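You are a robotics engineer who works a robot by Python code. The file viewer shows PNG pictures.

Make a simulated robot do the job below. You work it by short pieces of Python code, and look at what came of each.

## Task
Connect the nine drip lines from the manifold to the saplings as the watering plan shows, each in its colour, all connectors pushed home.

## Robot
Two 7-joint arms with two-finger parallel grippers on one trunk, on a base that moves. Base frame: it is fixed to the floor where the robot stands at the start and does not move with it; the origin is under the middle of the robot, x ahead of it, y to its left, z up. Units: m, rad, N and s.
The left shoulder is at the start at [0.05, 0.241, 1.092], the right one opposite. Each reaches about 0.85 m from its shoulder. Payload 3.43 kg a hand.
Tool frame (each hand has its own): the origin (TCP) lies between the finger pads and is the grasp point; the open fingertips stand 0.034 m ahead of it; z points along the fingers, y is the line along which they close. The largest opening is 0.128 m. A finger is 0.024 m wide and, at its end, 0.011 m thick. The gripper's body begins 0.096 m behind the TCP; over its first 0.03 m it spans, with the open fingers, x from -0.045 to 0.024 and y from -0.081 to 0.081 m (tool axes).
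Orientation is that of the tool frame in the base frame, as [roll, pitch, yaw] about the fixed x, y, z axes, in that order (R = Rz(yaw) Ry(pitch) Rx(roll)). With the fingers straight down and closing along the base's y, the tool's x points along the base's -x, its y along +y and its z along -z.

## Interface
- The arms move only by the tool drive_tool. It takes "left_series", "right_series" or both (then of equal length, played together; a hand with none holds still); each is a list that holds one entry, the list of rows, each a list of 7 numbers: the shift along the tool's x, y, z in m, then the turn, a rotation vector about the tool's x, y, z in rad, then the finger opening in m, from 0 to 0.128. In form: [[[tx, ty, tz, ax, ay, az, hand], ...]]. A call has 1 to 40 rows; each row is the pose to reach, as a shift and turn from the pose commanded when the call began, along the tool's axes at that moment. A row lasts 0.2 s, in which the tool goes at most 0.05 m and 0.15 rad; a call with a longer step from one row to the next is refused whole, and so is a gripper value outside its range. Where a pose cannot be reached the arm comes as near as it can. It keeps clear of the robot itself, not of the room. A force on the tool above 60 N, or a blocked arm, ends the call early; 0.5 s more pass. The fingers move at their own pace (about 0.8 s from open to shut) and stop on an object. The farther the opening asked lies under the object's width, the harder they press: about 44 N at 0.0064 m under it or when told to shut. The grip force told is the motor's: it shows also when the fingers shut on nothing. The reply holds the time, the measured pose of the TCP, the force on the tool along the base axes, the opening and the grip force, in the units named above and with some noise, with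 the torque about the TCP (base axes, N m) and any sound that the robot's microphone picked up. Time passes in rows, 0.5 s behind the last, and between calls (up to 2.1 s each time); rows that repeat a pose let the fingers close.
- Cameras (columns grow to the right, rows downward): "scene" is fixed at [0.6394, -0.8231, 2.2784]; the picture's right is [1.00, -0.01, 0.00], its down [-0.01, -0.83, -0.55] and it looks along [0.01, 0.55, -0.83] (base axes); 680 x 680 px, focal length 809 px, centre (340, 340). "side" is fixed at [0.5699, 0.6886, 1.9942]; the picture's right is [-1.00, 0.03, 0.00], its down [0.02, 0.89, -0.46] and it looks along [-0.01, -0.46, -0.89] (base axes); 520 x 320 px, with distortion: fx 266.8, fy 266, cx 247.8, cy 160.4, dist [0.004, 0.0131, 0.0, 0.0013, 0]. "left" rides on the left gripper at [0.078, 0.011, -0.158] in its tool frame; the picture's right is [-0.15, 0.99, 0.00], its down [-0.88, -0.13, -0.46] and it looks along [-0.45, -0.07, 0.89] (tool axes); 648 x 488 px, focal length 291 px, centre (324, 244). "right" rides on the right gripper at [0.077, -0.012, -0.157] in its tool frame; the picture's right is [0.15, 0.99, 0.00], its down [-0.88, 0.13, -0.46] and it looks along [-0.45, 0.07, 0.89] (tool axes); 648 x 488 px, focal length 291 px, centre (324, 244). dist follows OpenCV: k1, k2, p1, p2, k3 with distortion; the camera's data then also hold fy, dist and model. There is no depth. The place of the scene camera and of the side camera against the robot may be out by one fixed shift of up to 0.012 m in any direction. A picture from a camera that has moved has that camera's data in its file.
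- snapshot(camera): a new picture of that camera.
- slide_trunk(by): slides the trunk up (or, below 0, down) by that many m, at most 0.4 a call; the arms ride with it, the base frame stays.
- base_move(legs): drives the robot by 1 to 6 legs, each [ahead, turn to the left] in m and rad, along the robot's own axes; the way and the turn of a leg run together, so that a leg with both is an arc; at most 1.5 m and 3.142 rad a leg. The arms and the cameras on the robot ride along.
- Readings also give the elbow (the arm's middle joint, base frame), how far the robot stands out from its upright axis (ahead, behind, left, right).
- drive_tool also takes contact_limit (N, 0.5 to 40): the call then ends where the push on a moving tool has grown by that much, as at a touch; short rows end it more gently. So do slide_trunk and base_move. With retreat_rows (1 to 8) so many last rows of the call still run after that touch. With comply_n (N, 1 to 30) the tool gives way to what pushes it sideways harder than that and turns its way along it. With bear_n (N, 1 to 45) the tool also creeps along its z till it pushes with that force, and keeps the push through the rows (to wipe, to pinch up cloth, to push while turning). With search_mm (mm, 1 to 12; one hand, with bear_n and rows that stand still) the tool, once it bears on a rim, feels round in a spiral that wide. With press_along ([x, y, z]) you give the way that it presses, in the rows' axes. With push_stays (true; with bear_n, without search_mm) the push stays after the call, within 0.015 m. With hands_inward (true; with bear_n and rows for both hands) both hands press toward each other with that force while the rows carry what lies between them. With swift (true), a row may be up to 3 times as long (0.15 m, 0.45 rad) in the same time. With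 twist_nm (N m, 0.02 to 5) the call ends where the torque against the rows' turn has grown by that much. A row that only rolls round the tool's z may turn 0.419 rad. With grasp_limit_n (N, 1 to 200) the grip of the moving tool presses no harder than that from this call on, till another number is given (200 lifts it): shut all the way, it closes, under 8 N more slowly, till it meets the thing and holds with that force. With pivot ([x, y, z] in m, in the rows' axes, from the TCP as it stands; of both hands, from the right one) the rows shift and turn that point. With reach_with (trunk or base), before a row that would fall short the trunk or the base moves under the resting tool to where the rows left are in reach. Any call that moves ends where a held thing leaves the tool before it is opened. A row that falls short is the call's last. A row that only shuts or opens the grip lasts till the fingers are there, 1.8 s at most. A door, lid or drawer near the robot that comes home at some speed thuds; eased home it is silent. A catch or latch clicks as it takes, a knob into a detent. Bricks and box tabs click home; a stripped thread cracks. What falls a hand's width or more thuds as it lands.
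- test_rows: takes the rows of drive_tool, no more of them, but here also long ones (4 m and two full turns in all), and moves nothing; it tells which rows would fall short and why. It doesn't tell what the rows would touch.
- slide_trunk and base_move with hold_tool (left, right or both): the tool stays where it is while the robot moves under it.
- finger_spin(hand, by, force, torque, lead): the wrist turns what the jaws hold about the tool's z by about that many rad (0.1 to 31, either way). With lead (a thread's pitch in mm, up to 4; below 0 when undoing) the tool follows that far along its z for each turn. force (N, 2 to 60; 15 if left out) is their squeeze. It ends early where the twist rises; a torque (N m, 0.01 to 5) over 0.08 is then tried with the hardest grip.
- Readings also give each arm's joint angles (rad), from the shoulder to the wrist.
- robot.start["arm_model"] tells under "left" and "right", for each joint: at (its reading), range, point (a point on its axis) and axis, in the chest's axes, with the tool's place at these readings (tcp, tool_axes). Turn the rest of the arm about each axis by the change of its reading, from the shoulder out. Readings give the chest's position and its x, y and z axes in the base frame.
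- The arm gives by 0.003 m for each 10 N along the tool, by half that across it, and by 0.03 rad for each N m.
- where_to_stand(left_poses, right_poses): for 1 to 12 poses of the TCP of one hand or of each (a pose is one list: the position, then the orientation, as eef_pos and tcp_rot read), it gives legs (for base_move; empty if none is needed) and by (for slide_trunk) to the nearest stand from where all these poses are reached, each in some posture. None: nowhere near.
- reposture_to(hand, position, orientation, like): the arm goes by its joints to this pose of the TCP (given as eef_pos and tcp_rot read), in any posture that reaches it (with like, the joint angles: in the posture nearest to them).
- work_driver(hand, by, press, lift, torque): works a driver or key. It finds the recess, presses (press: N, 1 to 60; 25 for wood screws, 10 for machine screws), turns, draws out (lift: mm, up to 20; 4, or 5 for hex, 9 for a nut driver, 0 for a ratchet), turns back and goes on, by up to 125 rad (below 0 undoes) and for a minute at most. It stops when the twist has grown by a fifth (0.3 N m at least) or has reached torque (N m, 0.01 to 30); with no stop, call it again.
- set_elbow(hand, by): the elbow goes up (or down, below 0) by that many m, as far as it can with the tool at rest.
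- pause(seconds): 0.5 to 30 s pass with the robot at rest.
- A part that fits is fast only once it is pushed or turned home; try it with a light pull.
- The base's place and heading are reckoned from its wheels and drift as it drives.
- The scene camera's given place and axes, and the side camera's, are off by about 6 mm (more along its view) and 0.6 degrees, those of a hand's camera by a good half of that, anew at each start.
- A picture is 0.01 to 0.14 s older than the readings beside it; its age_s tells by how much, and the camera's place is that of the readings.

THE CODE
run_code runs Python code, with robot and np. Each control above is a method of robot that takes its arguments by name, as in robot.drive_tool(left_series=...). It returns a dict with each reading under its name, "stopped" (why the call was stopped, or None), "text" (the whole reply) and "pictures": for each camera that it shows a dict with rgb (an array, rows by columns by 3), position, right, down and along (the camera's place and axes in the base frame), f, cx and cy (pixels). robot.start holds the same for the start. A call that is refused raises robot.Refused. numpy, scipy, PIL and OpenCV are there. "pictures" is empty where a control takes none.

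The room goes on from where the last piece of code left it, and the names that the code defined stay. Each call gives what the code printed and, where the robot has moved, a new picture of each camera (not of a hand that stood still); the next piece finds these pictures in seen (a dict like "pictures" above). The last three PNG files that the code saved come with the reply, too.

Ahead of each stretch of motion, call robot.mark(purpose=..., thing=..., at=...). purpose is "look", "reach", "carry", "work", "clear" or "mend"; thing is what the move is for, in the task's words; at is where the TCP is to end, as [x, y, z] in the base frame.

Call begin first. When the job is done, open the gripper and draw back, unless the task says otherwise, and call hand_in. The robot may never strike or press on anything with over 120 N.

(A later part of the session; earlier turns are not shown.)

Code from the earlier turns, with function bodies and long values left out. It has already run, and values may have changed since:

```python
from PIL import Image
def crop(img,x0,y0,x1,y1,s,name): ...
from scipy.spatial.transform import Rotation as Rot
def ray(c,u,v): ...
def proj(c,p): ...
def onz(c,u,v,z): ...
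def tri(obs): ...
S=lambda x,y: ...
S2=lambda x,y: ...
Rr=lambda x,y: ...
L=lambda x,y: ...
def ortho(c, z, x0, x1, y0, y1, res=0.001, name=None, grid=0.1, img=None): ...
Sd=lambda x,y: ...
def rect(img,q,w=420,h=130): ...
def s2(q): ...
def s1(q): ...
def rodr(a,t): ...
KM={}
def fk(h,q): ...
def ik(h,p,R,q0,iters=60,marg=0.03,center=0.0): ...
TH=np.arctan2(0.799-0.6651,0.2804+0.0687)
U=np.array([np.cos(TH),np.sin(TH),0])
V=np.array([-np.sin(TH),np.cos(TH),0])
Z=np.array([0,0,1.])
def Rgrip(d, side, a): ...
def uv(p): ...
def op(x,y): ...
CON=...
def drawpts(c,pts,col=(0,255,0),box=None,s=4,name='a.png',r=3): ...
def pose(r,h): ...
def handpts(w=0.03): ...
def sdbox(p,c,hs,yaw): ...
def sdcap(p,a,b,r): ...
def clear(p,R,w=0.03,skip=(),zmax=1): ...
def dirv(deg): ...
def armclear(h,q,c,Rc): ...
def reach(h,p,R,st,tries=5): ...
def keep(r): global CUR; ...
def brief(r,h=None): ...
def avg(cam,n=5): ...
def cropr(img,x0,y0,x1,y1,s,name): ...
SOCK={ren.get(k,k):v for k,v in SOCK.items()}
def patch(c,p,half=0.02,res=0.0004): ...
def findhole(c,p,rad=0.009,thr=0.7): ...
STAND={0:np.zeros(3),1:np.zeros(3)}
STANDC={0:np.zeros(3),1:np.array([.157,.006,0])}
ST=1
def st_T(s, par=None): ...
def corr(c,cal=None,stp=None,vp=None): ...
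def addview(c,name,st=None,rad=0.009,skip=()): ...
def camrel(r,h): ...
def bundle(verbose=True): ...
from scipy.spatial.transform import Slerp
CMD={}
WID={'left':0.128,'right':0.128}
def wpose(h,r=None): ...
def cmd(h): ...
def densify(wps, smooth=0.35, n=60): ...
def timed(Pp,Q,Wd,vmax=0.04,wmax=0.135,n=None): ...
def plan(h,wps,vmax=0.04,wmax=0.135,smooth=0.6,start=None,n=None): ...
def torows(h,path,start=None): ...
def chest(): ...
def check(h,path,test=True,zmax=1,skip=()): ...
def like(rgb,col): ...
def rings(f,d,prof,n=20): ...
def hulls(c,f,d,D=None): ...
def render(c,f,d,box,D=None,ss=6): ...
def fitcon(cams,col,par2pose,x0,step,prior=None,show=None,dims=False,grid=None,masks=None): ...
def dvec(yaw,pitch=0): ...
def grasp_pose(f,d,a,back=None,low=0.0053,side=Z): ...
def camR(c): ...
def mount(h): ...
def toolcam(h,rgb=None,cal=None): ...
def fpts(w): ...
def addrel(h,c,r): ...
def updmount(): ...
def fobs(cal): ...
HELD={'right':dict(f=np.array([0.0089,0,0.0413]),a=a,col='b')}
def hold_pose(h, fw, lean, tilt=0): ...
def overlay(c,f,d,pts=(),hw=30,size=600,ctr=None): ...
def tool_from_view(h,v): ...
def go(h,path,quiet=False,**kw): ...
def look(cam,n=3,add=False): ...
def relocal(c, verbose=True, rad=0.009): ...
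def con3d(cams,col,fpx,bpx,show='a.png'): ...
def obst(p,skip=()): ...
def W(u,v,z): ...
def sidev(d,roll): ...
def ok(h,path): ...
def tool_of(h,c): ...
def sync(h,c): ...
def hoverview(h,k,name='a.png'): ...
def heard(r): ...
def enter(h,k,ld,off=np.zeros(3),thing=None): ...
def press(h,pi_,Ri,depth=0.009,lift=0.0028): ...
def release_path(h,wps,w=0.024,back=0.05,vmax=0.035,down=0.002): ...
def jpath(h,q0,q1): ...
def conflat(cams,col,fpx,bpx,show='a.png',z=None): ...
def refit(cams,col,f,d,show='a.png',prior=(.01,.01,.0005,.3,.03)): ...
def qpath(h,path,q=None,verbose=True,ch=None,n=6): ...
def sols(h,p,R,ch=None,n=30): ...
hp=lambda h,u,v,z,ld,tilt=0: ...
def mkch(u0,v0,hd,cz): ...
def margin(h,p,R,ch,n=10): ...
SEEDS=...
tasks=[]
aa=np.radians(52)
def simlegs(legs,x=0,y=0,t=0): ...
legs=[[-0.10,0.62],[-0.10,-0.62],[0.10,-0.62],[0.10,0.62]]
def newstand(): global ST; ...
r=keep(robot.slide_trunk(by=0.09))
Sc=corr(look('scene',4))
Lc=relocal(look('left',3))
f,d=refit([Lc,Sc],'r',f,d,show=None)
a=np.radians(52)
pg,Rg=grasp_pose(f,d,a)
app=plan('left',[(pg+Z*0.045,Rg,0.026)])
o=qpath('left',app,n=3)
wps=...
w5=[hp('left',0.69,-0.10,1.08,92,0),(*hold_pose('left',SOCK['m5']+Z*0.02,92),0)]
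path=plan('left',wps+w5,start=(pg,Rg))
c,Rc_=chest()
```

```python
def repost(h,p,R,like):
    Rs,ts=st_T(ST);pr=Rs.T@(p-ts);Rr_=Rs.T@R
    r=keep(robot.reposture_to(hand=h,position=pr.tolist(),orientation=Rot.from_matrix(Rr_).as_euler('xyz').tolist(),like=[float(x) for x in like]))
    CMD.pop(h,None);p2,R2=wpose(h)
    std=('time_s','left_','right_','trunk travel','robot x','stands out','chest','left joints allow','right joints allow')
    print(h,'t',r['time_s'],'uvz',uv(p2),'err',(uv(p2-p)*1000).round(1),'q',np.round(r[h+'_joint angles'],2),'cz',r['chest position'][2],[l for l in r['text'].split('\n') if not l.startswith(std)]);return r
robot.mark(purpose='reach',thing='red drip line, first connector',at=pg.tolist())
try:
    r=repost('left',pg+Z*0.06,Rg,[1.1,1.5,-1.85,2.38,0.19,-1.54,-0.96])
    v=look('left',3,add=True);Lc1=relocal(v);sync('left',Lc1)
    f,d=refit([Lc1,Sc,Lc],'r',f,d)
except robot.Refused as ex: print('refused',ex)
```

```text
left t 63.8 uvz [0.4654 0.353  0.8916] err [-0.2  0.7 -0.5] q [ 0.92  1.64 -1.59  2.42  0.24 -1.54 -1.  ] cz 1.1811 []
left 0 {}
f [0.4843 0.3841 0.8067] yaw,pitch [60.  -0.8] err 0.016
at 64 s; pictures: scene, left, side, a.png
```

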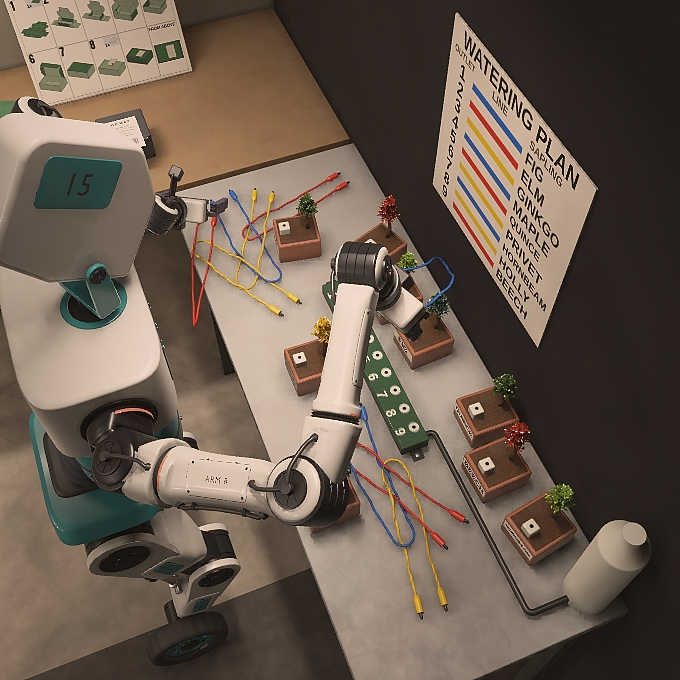

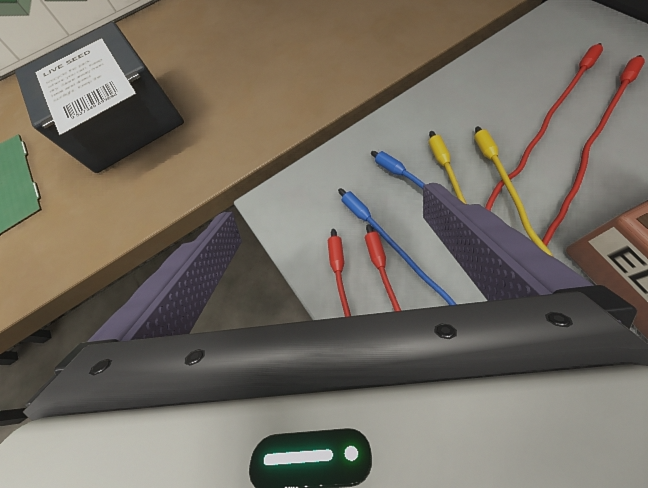

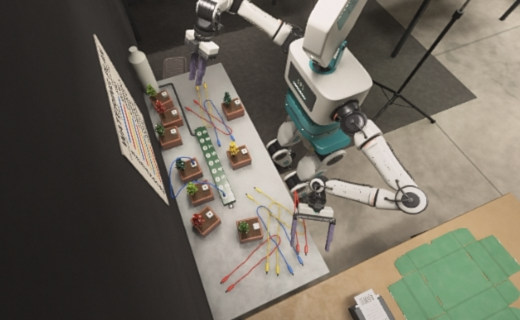

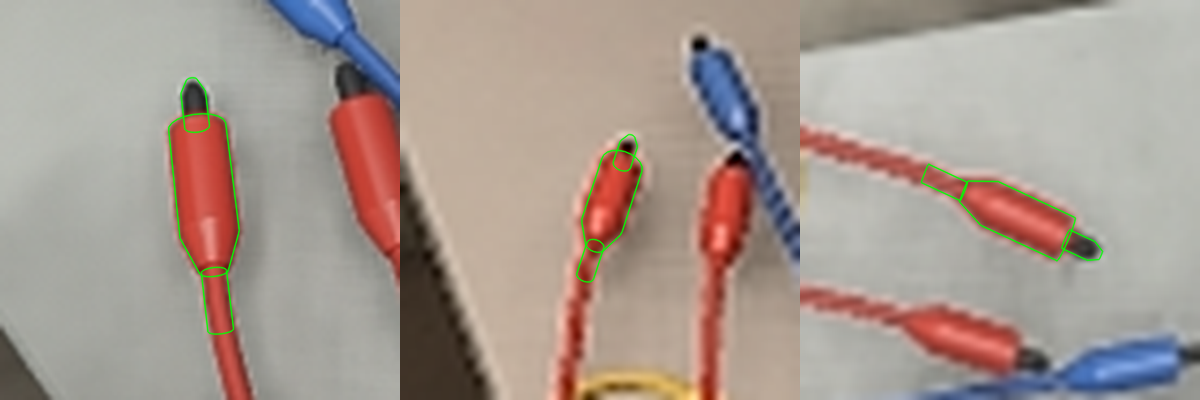

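```python
def grab(h,f,d,a,col,w=0.023,side=Z,back=None,low=0.006,pre=0.015,show='a.png'):
    pg,Rg=grasp_pose(f,d,a,back=back,low=low,side=side);up=Rg@np.array([np.sin(a),0,-np.cos(a)])
    w0=WID[h];WID[h]=w
    path=plan(h,[(pg+up*pre,Rg,w),(pg,Rg,w)],vmax=0.012 if w0>0.06 else 0.016,smooth=0.2);WID[h]=w0
    path+=[(pg,Rg,w),(pg,Rg,0),(pg,Rg,0)]
    r=go(h,path)
    c=relocal(look(h,3),verbose=False);p,R=tool_of(h,c);p2,_=wpose(h);p=0.7*p+0.3*p2
    ft=R.T@(f-p);dt=R.T@d
    HELD[h]=dict(f=ft*[1,0,1],a=np.arctan2(dt[2],dt[0]),col=col)
    print('in hand',ft*1000,np.degrees(HELD[h]['a']).round(1))
    inhand(h,c,show);CMD[h]=(p,R)
    return r
def inhand(h,c,show='a.png'):
    H=HELD[h];t=toolcam(h,c['rgb']);dt=np.array([np.cos(H['a']),0,np.sin(H['a'])])
    o=overlay(t,H['f'],dt,hw=36,size=500,ctr=H['f']-dt*0.012)
    if show:Image.fromarray(o).save(show)
    return o
r=grab('left',f,d,a,'r',w=0.022)
```

```text
left t 66.9 uvz [0.4664 0.3523 0.8311] err [ 0.5  0.2 -0.5] 0.004 F [-0.2 -0.  -0.2] w 0.0114 gf 43.9 q [ 0.82  1.51 -1.66  2.28  0.12 -1.51 -0.87] cz 1.1811 []
in hand [ 3.7674  0.0855 44.0496] 52.1
at 67 s; pictures: scene, left, side, a.png
```

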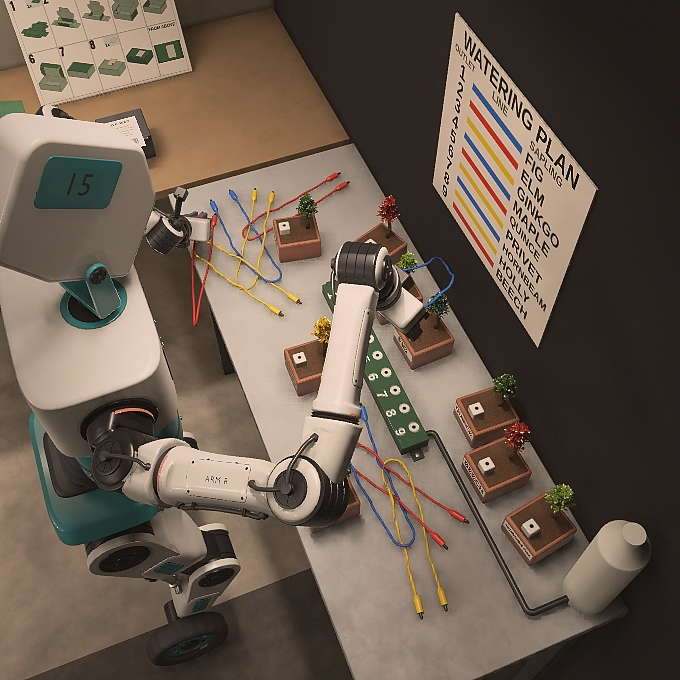

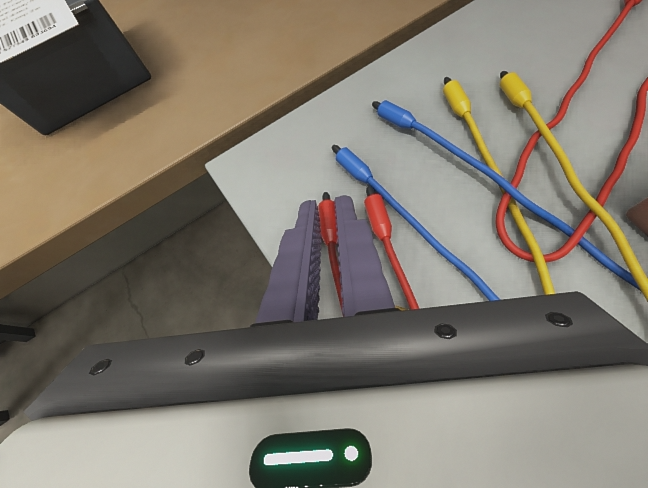

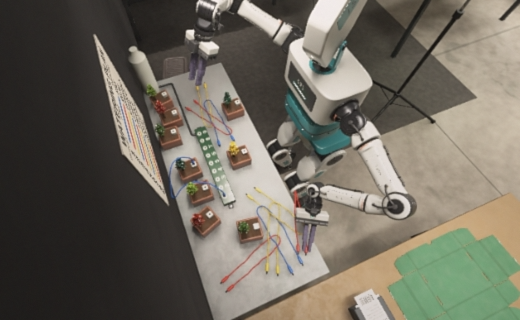

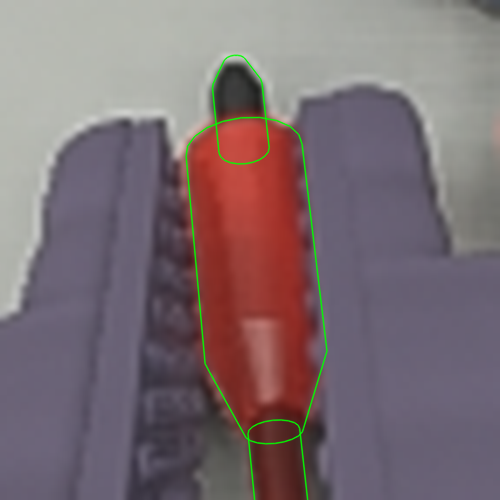

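```python
p0,R0=cmd('left')
robot.mark(purpose='carry',thing='red drip line to outlet 5',at=hold_pose('left',SOCK['m5'],92)[0].tolist())
wps=[(p0+Z*0.03,R0,0),hp('left',0.482,0.36,0.91,62,78),hp('left',0.475,0.25,1.03,70,48),hp('left',0.49,0.11,1.15,85,12)]
path=plan('left',wps,vmax=0.03)
qpath('left',path,n=2)
if ok('left',path):
    r=go('left',path)
    Sc=corr(look('scene',3));crop(Sc['rgb'],160,130,360,380,4,'a.png')
```

```text
[[ 0.    0.81  1.53 -1.62  2.31  0.16 -1.52 -0.9   0.    0.15]
 [15.    2.08  1.26 -1.43  1.82  2.31 -1.85 -0.84  0.    0.18]] maxerr 0.0 minclear 0.147
left t 70.7 uvz [0.4942 0.1222 1.1915] err [ 2.8 -3.6  0.2] 0.007 F [-0.3  0.2 -0.2] w 0.0114 gf 43.9 q [ 1.86  1.23 -1.16  1.82  2.26 -1.9  -0.77] cz 1.1815 []
at 71 s; pictures: scene, left, side, a.png
```

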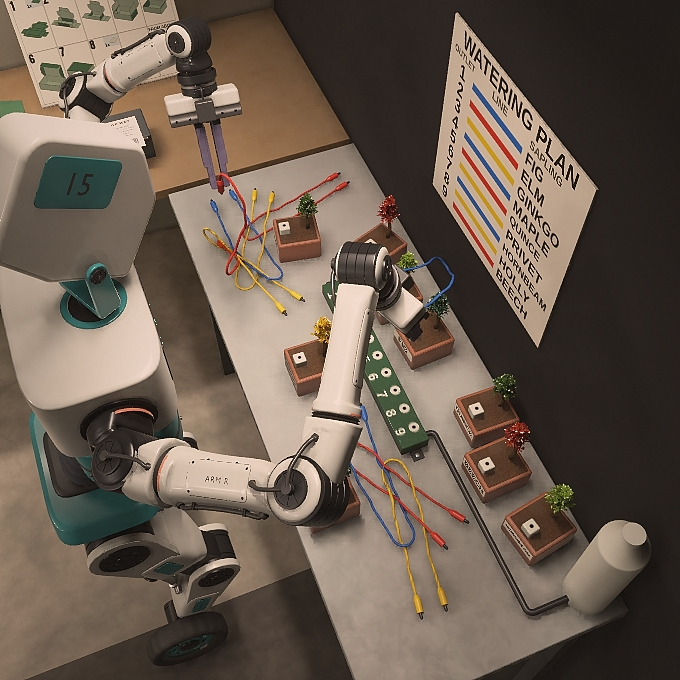

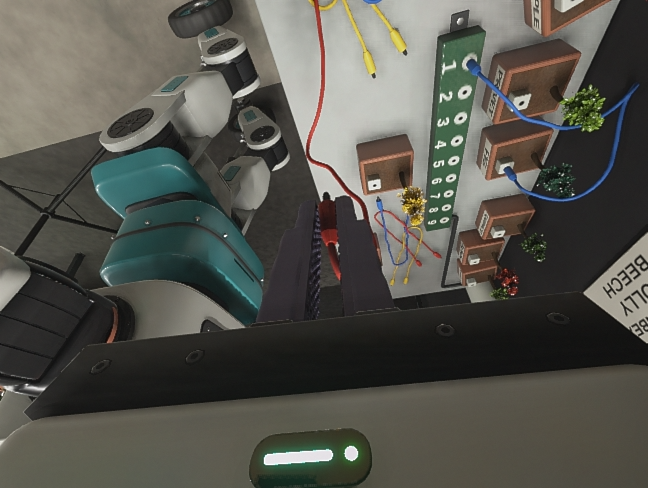

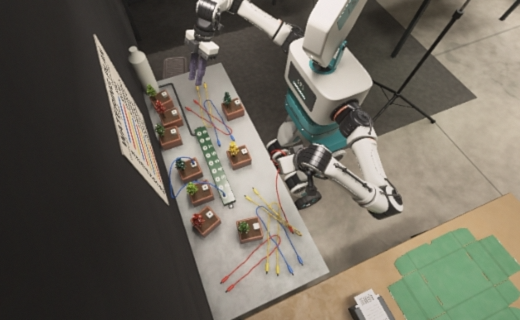

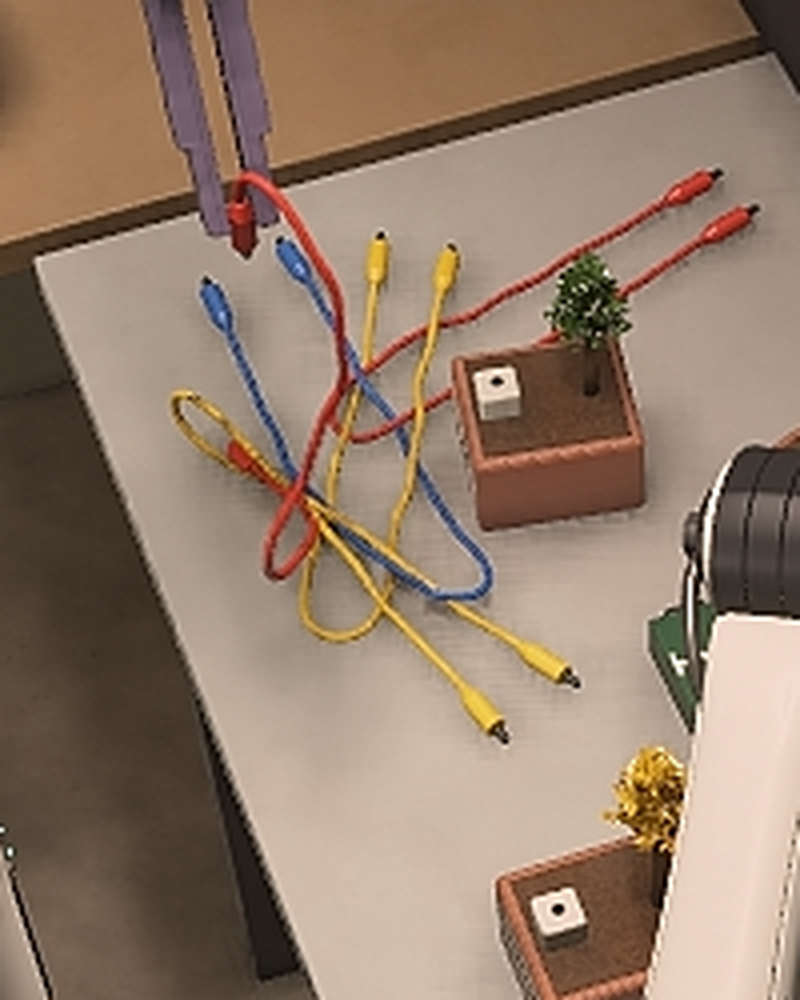

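```python
Lc=relocal(look('left',2));sync('left',Lc)
wps=[hp('left',0.50,0.0,1.18,90,0),hp('left',0.51,-0.06,1.25,92,-10)]
path=plan('left',wps,vmax=0.025)
qpath('left',path,n=2)
if ok('left',path):
    r=go('left',path)
    Sc=corr(look('scene',3));crop(Sc['rgb'],160,130,360,380,4,'a.png')
    Rc=relocal(look('right',2))
```

```text
relocal left 13 [ 0.  -1.2 -0.7 -0.2  1.8  0.5] res 0.32
[[ 0.    1.88  1.22 -1.18  1.83  2.28 -1.87 -0.75  0.    0.17]
 [ 8.    1.86  0.99 -1.03  1.82  2.37 -1.5  -0.39  0.    0.12]] maxerr 0.0 minclear 0.12
left t 73.6 uvz [ 0.5082 -0.0259  1.2847] err [-0.7  4.   2.4] 0.009 F [-0.6  0.1 -1. ] w 0.0114 gf 44.3 q [ 1.94  1.02 -1.13  1.81  2.43 -1.47 -0.44] cz 1.1816 []
relocal right 15 [ 0.3  0.1 -1.2 -1.9  0.  -1.1] res 0.12
at 74 s; pictures: scene, left, side, a.png
```

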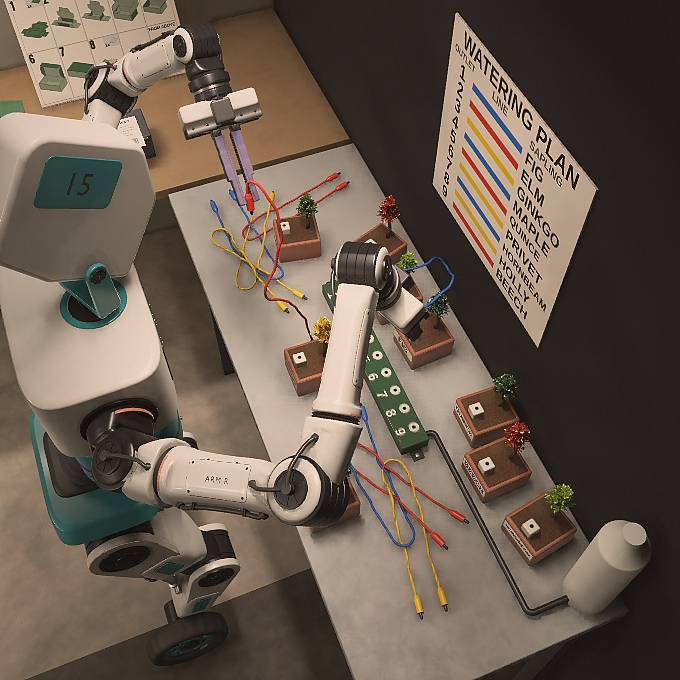

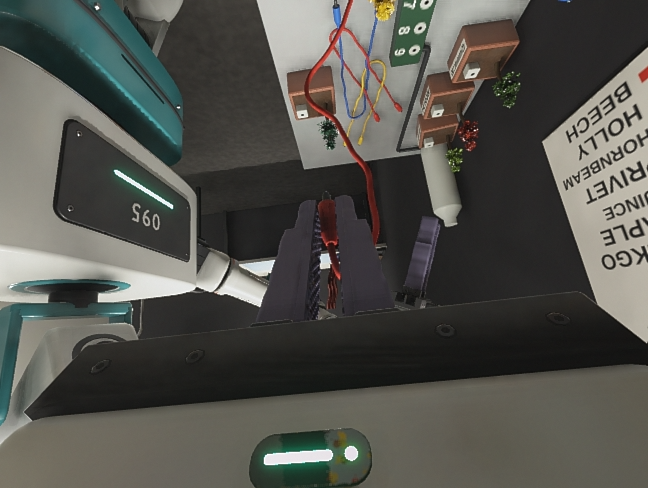

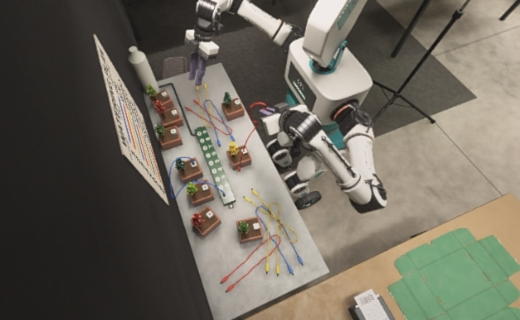

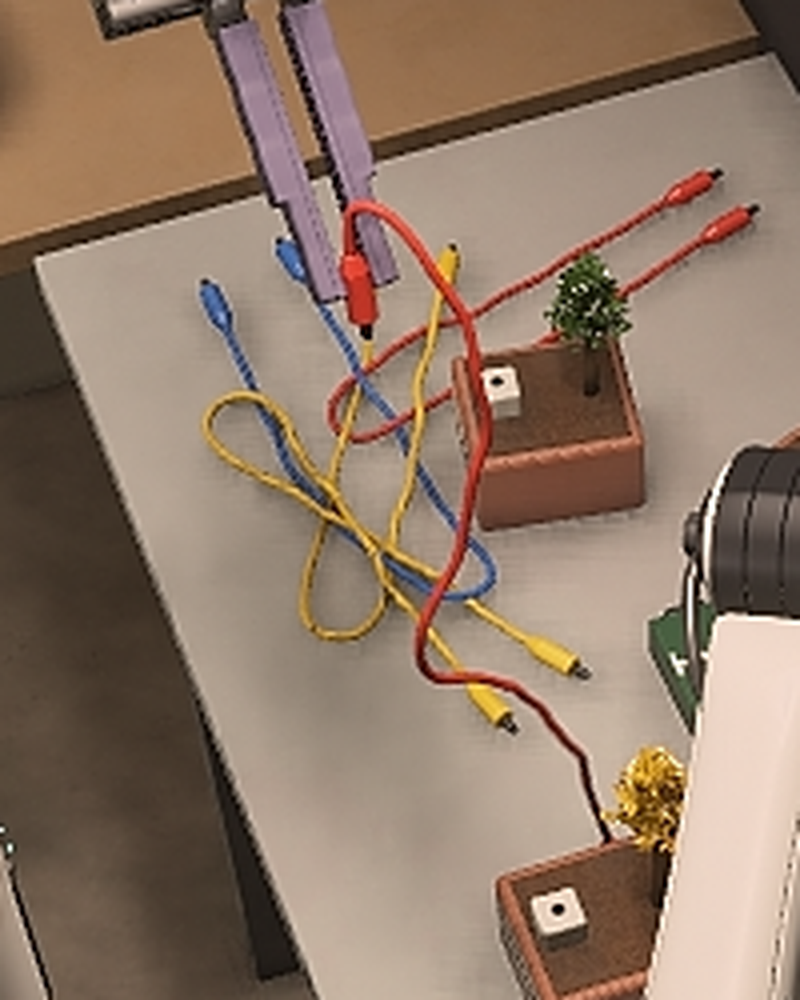

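```python
crop(Rc['rgb'],420,0,648,200,4,'a.png');Dc=look('side',3);crop(Dc['rgb'],210,90,310,210,7,'b.png')
```

```text
at 74 s; pictures: a.png, b.png
```

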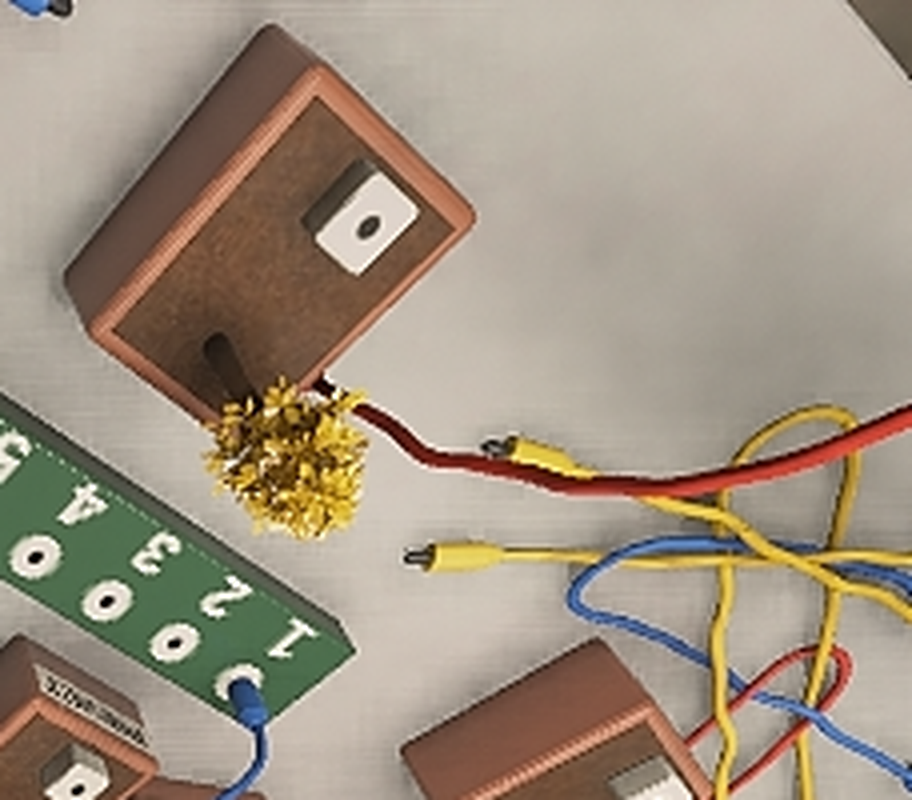

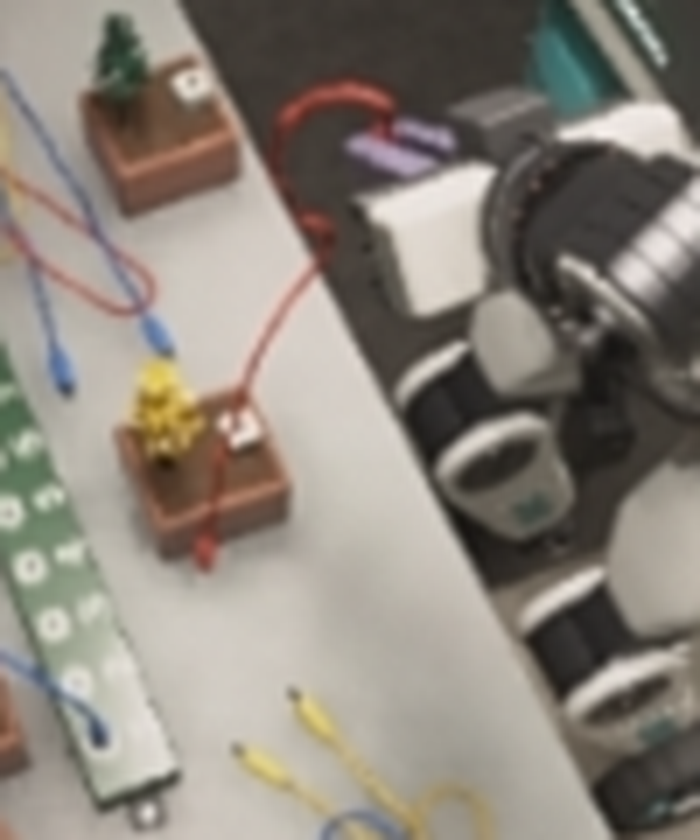

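```python
wps=[hp('left',0.505,-0.01,1.33,92,-15),hp('left',0.49,0.01,1.42,92,-20)]
path=plan('left',wps,vmax=0.022)
qpath('left',path,n=2)
if ok('left',path):
    r=go('left',path)
    Sc=corr(look('scene',3));crop(Sc['rgb'],200,100,380,350,4,'a.png')
    Rc=relocal(look('right',3));crop(Rc['rgb'],470,0,648,200,4,'b.png')
```

```text
[[ 0.    1.92  1.01 -1.1   1.8   2.42 -1.49 -0.42  0.    0.12]
 [ 9.    2.05  0.84 -0.79  1.29  2.45 -1.85 -0.31  0.    0.18]] maxerr 0.0 minclear 0.125
left t 76.8 uvz [0.4859 0.0498 1.445 ] err [-2.9  4.5 -1.6] 0.001 F [ 0.6 -0.4  0.4] w 0.0114 gf 43.7 q [ 2.19  0.92 -1.04  1.28  2.57 -1.79 -0.4 ] cz 1.1791 []
relocal right 15 [ 0.3  0.1 -1.2 -1.9  0.  -1.1] res 0.11
at 78 s; pictures: scene, left, side, a.png, b.png
```

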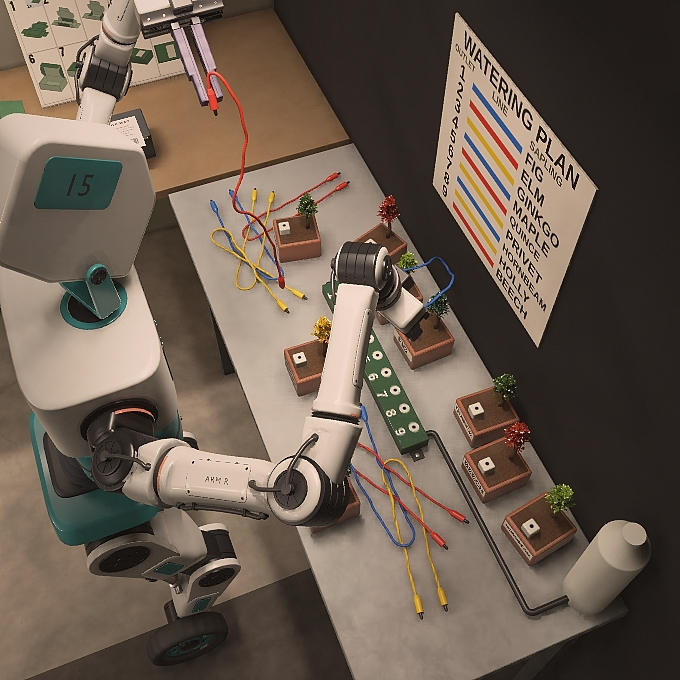

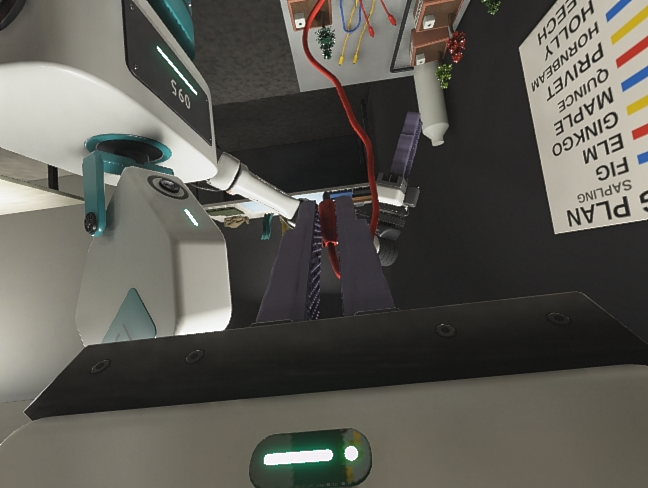

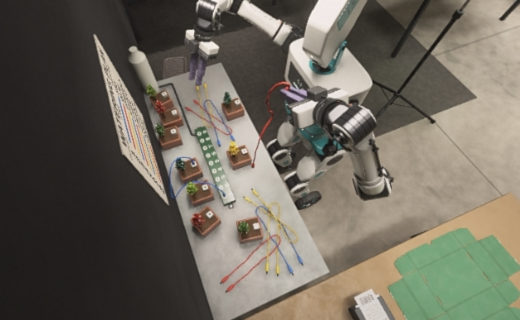

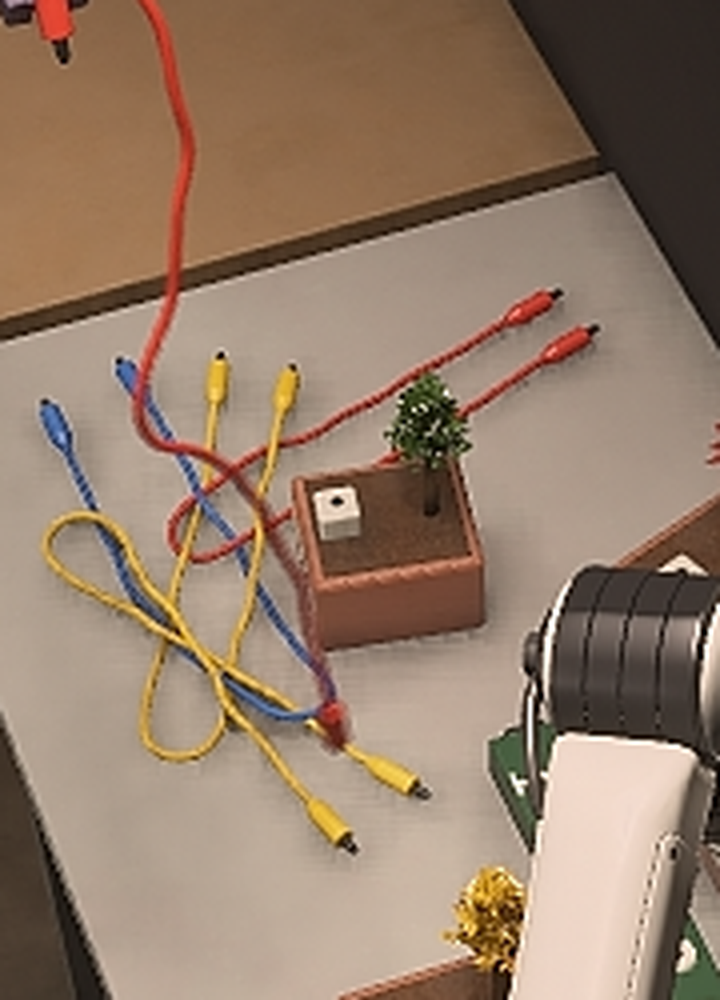

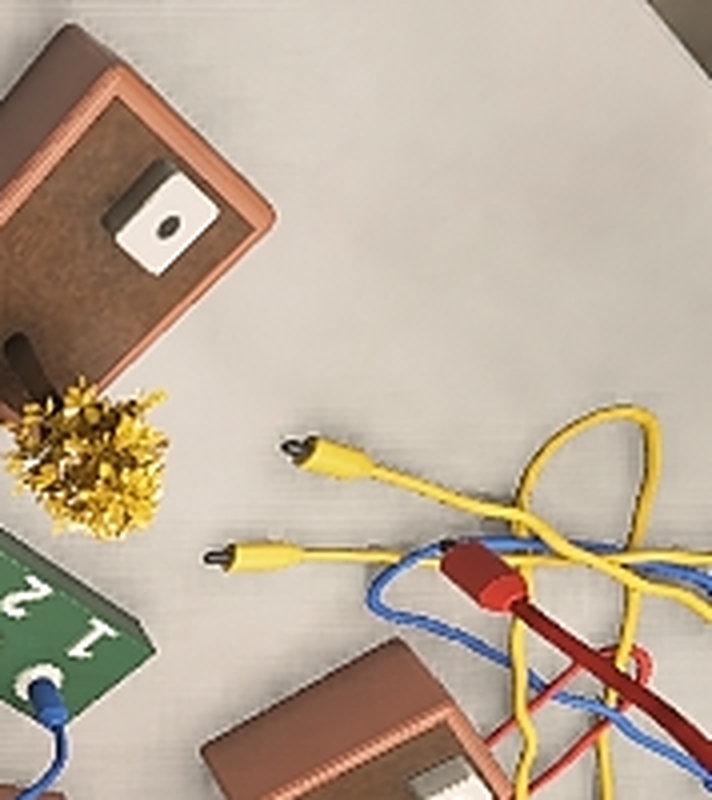

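```python
Sc=corr(look('scene',3));Rc=relocal(look('right',3));Dc=look('side',2)
f2,d2=con3d([Sc,Rc],'r',[(283,285),(470+455/4,555/4)],[(282,277),(470+510/4,597/4)])
```

```text
relocal right 15 [ 0.3  0.1 -1.2 -1.9  0.  -1.1] res 0.11
f [ 0.563  -0.0089  0.9606] yaw,pitch [ 34.8 -85. ] err 0.012
at 78 s; pictures: a.png
```

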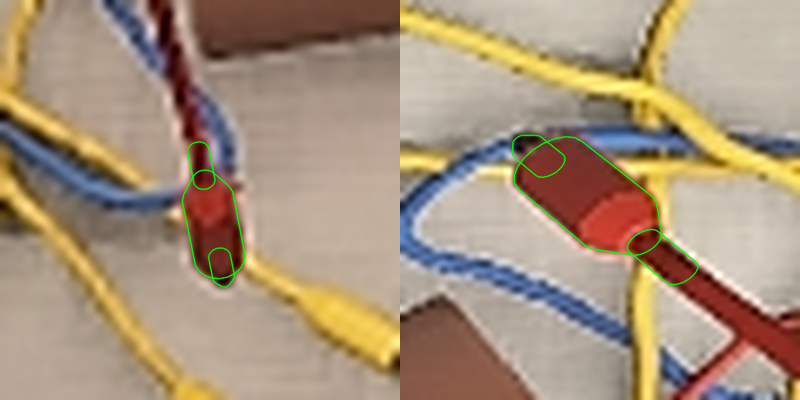

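```python
def trace_z(cA,pxA,cB,polyB):
    # 3D point on the ray of pxA whose image in cB lies nearest the polyline
    o,dd=ray(cA,*pxA);best=None;polyB=np.array(polyB,float)
    for t in np.arange(0.2,2.2,0.001):
        p=o+dd*t
        if (p-cB['position'])@cB['along']<0.03:continue
        q=proj(cB,p);e=min(sdcap(np.r_[q,0][None],np.r_[a_,0],np.r_[b_,0],0)[0] for a_,b_ in zip(polyB,polyB[1:]))
        if best is None or e<best[0]:best=(e,p)
    return best[1]
Lc=relocal(look('left',2))
print(uv(trace_z(Sc,(235,208),Lc,[(325,0),(308,25),(305,45),(335,80),(360,130),(375,190)])),uv(trace_z(Sc,(275,247),Rc,[(597,149),(648,190),(700,230)])))
a2=np.radians(50);LD=212
pg2,Rg2=grasp_pose(f2,d2,a2,low=0.009,side=dirv(LD));up2=Rg2@np.array([np.sin(a2),0,-np.cos(a2)])
print(clear(pg2,Rg2,0.04))
path=plan('right',[(pg2+up2*0.12+Z*0.07,Rg2,0.04),(pg2+up2*0.045+Z*0.005,Rg2,0.04)],vmax=0.035)
check('right',path,test=False);qpath('right',path+[(pg2,Rg2,0.04)],n=3)
robot.mark(purpose='reach',thing='red drip line, second connector',at=pg2.tolist())
if ok('right',path):
    r=go('right',path)
```

```text
relocal left 3 [ 0.1  0.2  0.   0.5 -1.1  0.5] res 0.05
[ 0.4864 -0.0377  1.2464] [ 0.5518 -0.0286  1.1059]
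(np.float64(0.07130903845955788), 'tree_ginkgo')
15 rows; least clearance 0.073 tree_ginkgo at row 14; last 0.073 tree_ginkgo
my ik err 0.0000 armclear -0.040 q [ 1.95 -0.02 -1.85  2.19 -2.24  1.26 -1.24]
[[ 0.    2.11  0.74 -1.49  1.65 -1.36  1.62 -2.54  0.    0.19]
 [ 7.    2.09  0.52 -1.54  2.34 -1.7   1.33 -1.7   0.    0.03]
 [15.    1.92 -0.03 -1.86  2.03 -2.23  1.18 -1.36  0.    0.04]] maxerr 0.0 minclear -0.04
right hand would fall short: row 11, 12 (row 11: the arm would meet the robot's body; short by 0.021 m and 0.017 rad; another posture of the arm reaches the last pose; with reach_with the robot looks for a place from which the rows are in reach)
at 78 s; pictures: scene, side
```

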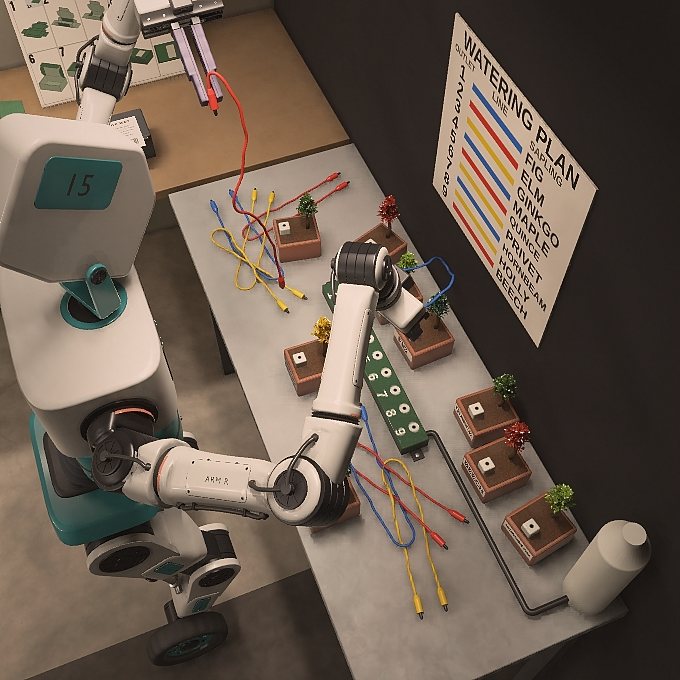

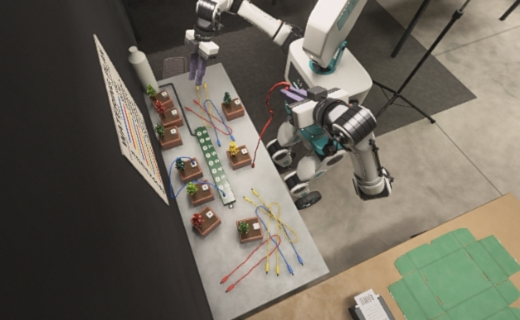

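```python
a2=np.radians(53);LD=235
pg2,Rg2=grasp_pose(f2,d2,a2,low=0.009,side=dirv(LD));up2=Rg2@np.array([np.sin(a2),0,-np.cos(a2)])
Rm=Slerp([0,1],Rot.from_matrix([cmd('right')[1],Rg2]))(0.75).as_matrix()
path=plan('right',[(pg2+up2*0.07-V*0.04+U*0.02+Z*0.09,Rm,0.04),(pg2+up2*0.035+Z*0.006,Rg2,0.04)],vmax=0.035)
check('right',path,test=False);qpath('right',path+[(pg2,Rg2,0.04)],n=3)
if ok('right',path):
    r=go('right',path)
    Rc1=relocal(look('right',3,add=True));sync('right',Rc1);Sc1=corr(look('scene',3))
    f2,d2=refit([Rc1,Rc,Sc],'r',f2,d2,prior=(.005,.005,.005,3,.2))
```

```text
13 rows; least clearance 0.040 tree_ginkgo at row 10; last 0.052 tree_ginkgo
my ik err 0.0000 armclear 0.072 q [ 1.75  0.29 -1.73  2.16 -2.17  1.02 -1.99]
[[ 0.    2.11  0.74 -1.48  1.64 -1.36  1.62 -2.56  0.    0.19]
 [ 6.    1.97  0.62 -1.5   2.16 -1.6   1.26 -2.21  0.    0.1 ]
 [13.    1.74  0.2  -1.74  2.03 -2.15  0.98 -2.03  0.    0.1 ]] maxerr 0.0 minclear 0.072
right t 81.3 uvz [ 0.5259 -0.0557  0.9996] err [-2.4  0.9  0.4] 0.005 F [0.3 0.1 0.3] w 0.0392 gf 0.1 q [ 1.73  0.28 -1.71  2.17 -2.18  1.05 -1.99] cz 1.1805 []
right 5 {'m2': (0.5, 0.0), 'm5': (1.4, 0.7), 'ginkgo': (1.4, 2.3), 'maple': (0.4, -0.3), 'privet': (0.7, -0.1)}
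relocal right 5 [ 0.1 -1.8  0.1  1.6 -1.4  1.7] res 0.16
f [0.5632 0.0007 0.9517] yaw,pitch [-31.2 -86.4] err 0.147
at 85 s; pictures: scene, right, side, a.png
```

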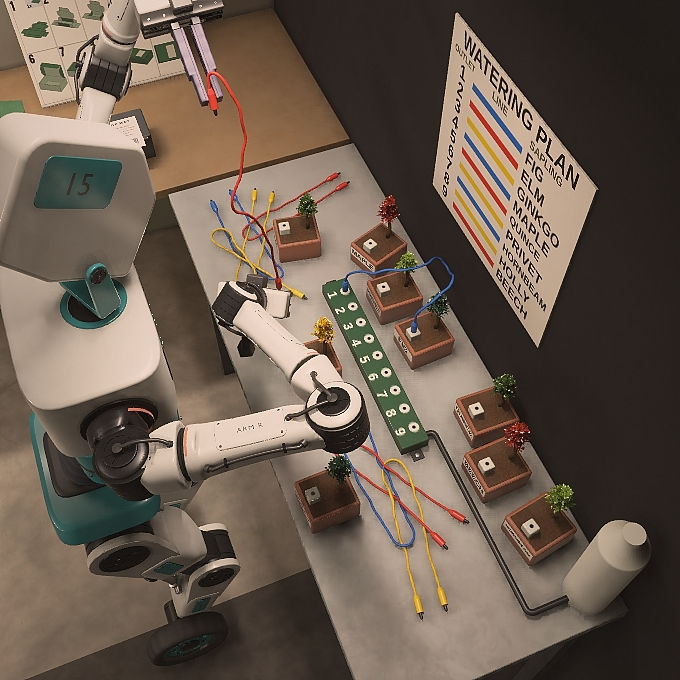

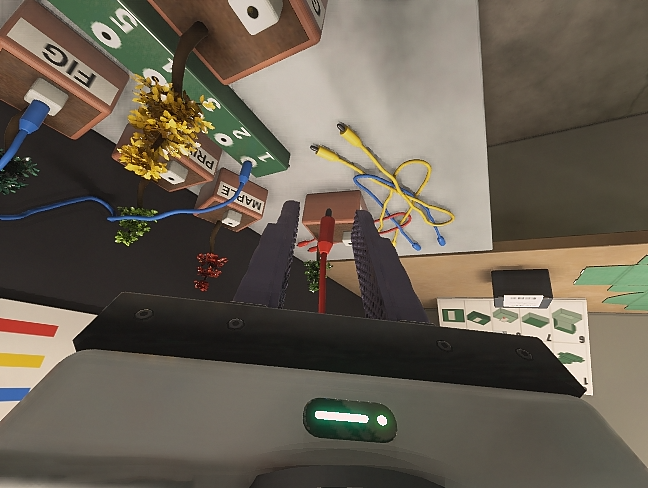

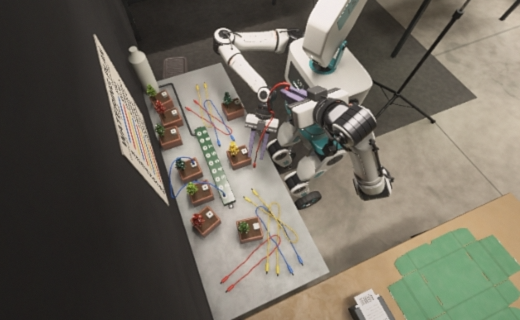

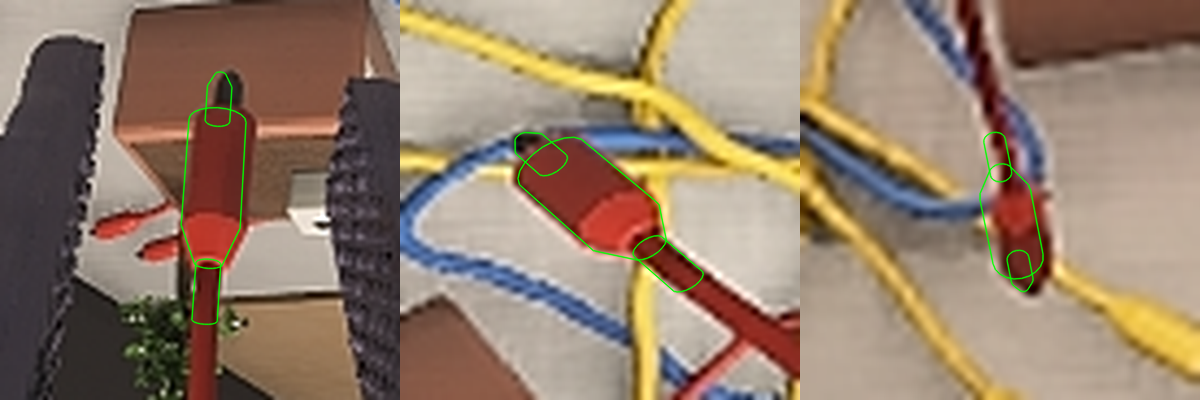

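```python
TH_COL={'b':(0.0,0.42),'r':(0.15,0.55),'y':(0.2,0.52)}
def like(rgb,col):
    x=rgb.astype(np.float32);R_,G,B=x[...,0],x[...,1],x[...,2];m=x.max(-1)+15
    if col=='b': s=(B-R_)/m
    if col=='r': s=(R_-np.maximum(G,B))/m
    if col=='y': s=(np.minimum(R_,G*1.15)-B)/m
    lo,hi=TH_COL[col];return np.clip((s-lo)/(hi-lo),0,1)
Rc1=relocal(look('right',3));Sc1=corr(look('scene',4))
print(Rc1['rgb'][228,328],Rc1['rgb'][205,340],Rc1['rgb'][215,312])
def dtilt(x): 
    d=-Z+U*x[0]+V*x[1];return d/np.linalg.norm(d)
def hangfit(cams,col,f,d,show='a.png',prior=(.01,.01,.01,.2,.2)):
    x0=np.r_[f,(d@U)/-d[2],(d@V)/-d[2]]
    x,f,d,e=fitcon(cams,col,lambda x:(x[:3],dtilt(x[3:])),x0,[3e-4]*3+[.02,.02],prior=list(prior),show=show)
    print('f',uv(f),'d',uv(d),'err',round(e,3));return f,d
TH_COL['r']=(0.36,0.54)
f0=tri([(Rc1,328,220),(Sc1,280,286)]);print(uv(f0[0]),f0[1])
f2,d2=hangfit([Rc1,Sc1],'r',f0[0],-Z)
```

```text
relocal right 5 [ 0.1 -1.9  0.1  1.6 -1.4  1.8] res 0.17
[108  41  35] [132  87  70] [136  88  68]
[ 0.5591 -0.0041  0.9546] [array([-1.4, -0.8]), array([-0.6, -0.3])]
f [ 0.5565 -0.0069  0.9571] d [ 0.0351  0.0309 -0.9989] err 0.039
at 87 s; pictures: a.png
```

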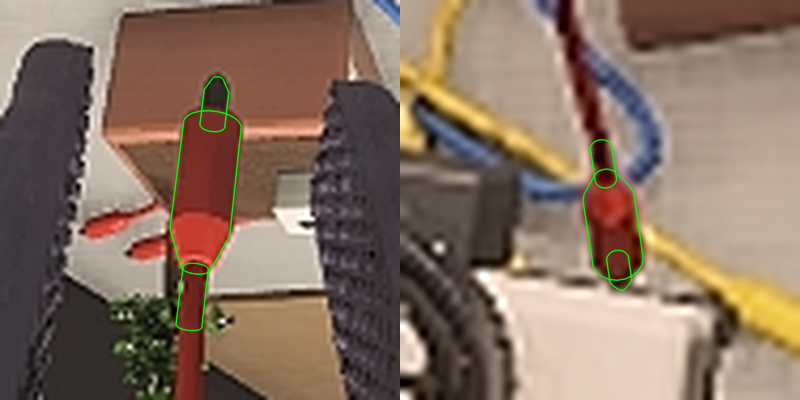

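```python
def blob(c,col,box):
    x0,y0,x1,y1=box;L_=like(c['rgb'][y0:y1,x0:x1],col);yy,xx=np.mgrid[y0:y1,x0:x1];return np.round([(L_*xx).sum()/L_.sum(),(L_*yy).sum()/L_.sum()],2)
for i in range(8):
    r_=robot.snapshot(camera='right');s_=robot.snapshot(camera='scene')
    print(blob(r_['pictures']['right'],'r',(315,215,345,240)),blob(s_['pictures']['scene'],'r',(270,270,290,292)),r_['text'][:40])
```

```text
[326.35 228.25] [277.72 280.98] taken
[326.31 228.23] [277.71 280.98] taken
[326.35 228.25] [277.72 280.96] taken
[326.35 228.22] [277.72 280.96] taken
[326.33 228.21] [277.71 280.97] taken
[326.35 228.2 ] [277.72 280.98] taken
[326.32 228.2 ] [277.72 280.95] taken
[326.34 228.23] [277.71 280.96] taken
at 87 s; pictures: none, as the robot has not moved
```

```python
Rc1=relocal(look('right',3));Sc1=corr(look('scene',6));sync('right',Rc1)
f2,d2=hangfit([Rc1,Sc1],'r',f2,np.array(d2),show='b.png',prior=(.01,.01,.01,.05,.05))
pg2,Rg2=grasp_pose(f2,d2,a2,low=0.009,side=dirv(LD))
path=plan('right',[(pg2,Rg2,0.028)],vmax=0.014)+[(pg2,Rg2,0.028)]
r=go('right',path)
Rc2=relocal(look('right',3));Sc2=corr(look('scene',4))
p,R=tool_of('right',Rc2)
Image.fromarray(np.hstack([overlay(Rc2,f2,d2,hw=36,size=500),overlay(Sc2,f2,d2,hw=20,size=500)])).save('a.png');print(R.T@(f2-p))
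```

```text
relocal right 5 [ 0.1 -1.8  0.1  1.6 -1.4  1.8] res 0.17
f [ 0.5565 -0.0069  0.9571] d [ 0.0328  0.0253 -0.9991] err 0.038
right t 88.7 uvz [ 0.5434 -0.0248  0.9937] err [0.2 0.3 0.1] 0.009 F [-0.  -0.3 -0.4] w 0.0285 gf 0.0 q [ 1.71  0.19 -1.71  2.   -2.1   1.01 -2.06] cz 1.1805 []
relocal right 3 [ 0.1 -0.5  0.  -0.4 -0.3 -0.5] res 0.08
[ 0.0063 -0.      0.0412]
at 93 s; pictures: scene, right, side, b.png, a.png
```

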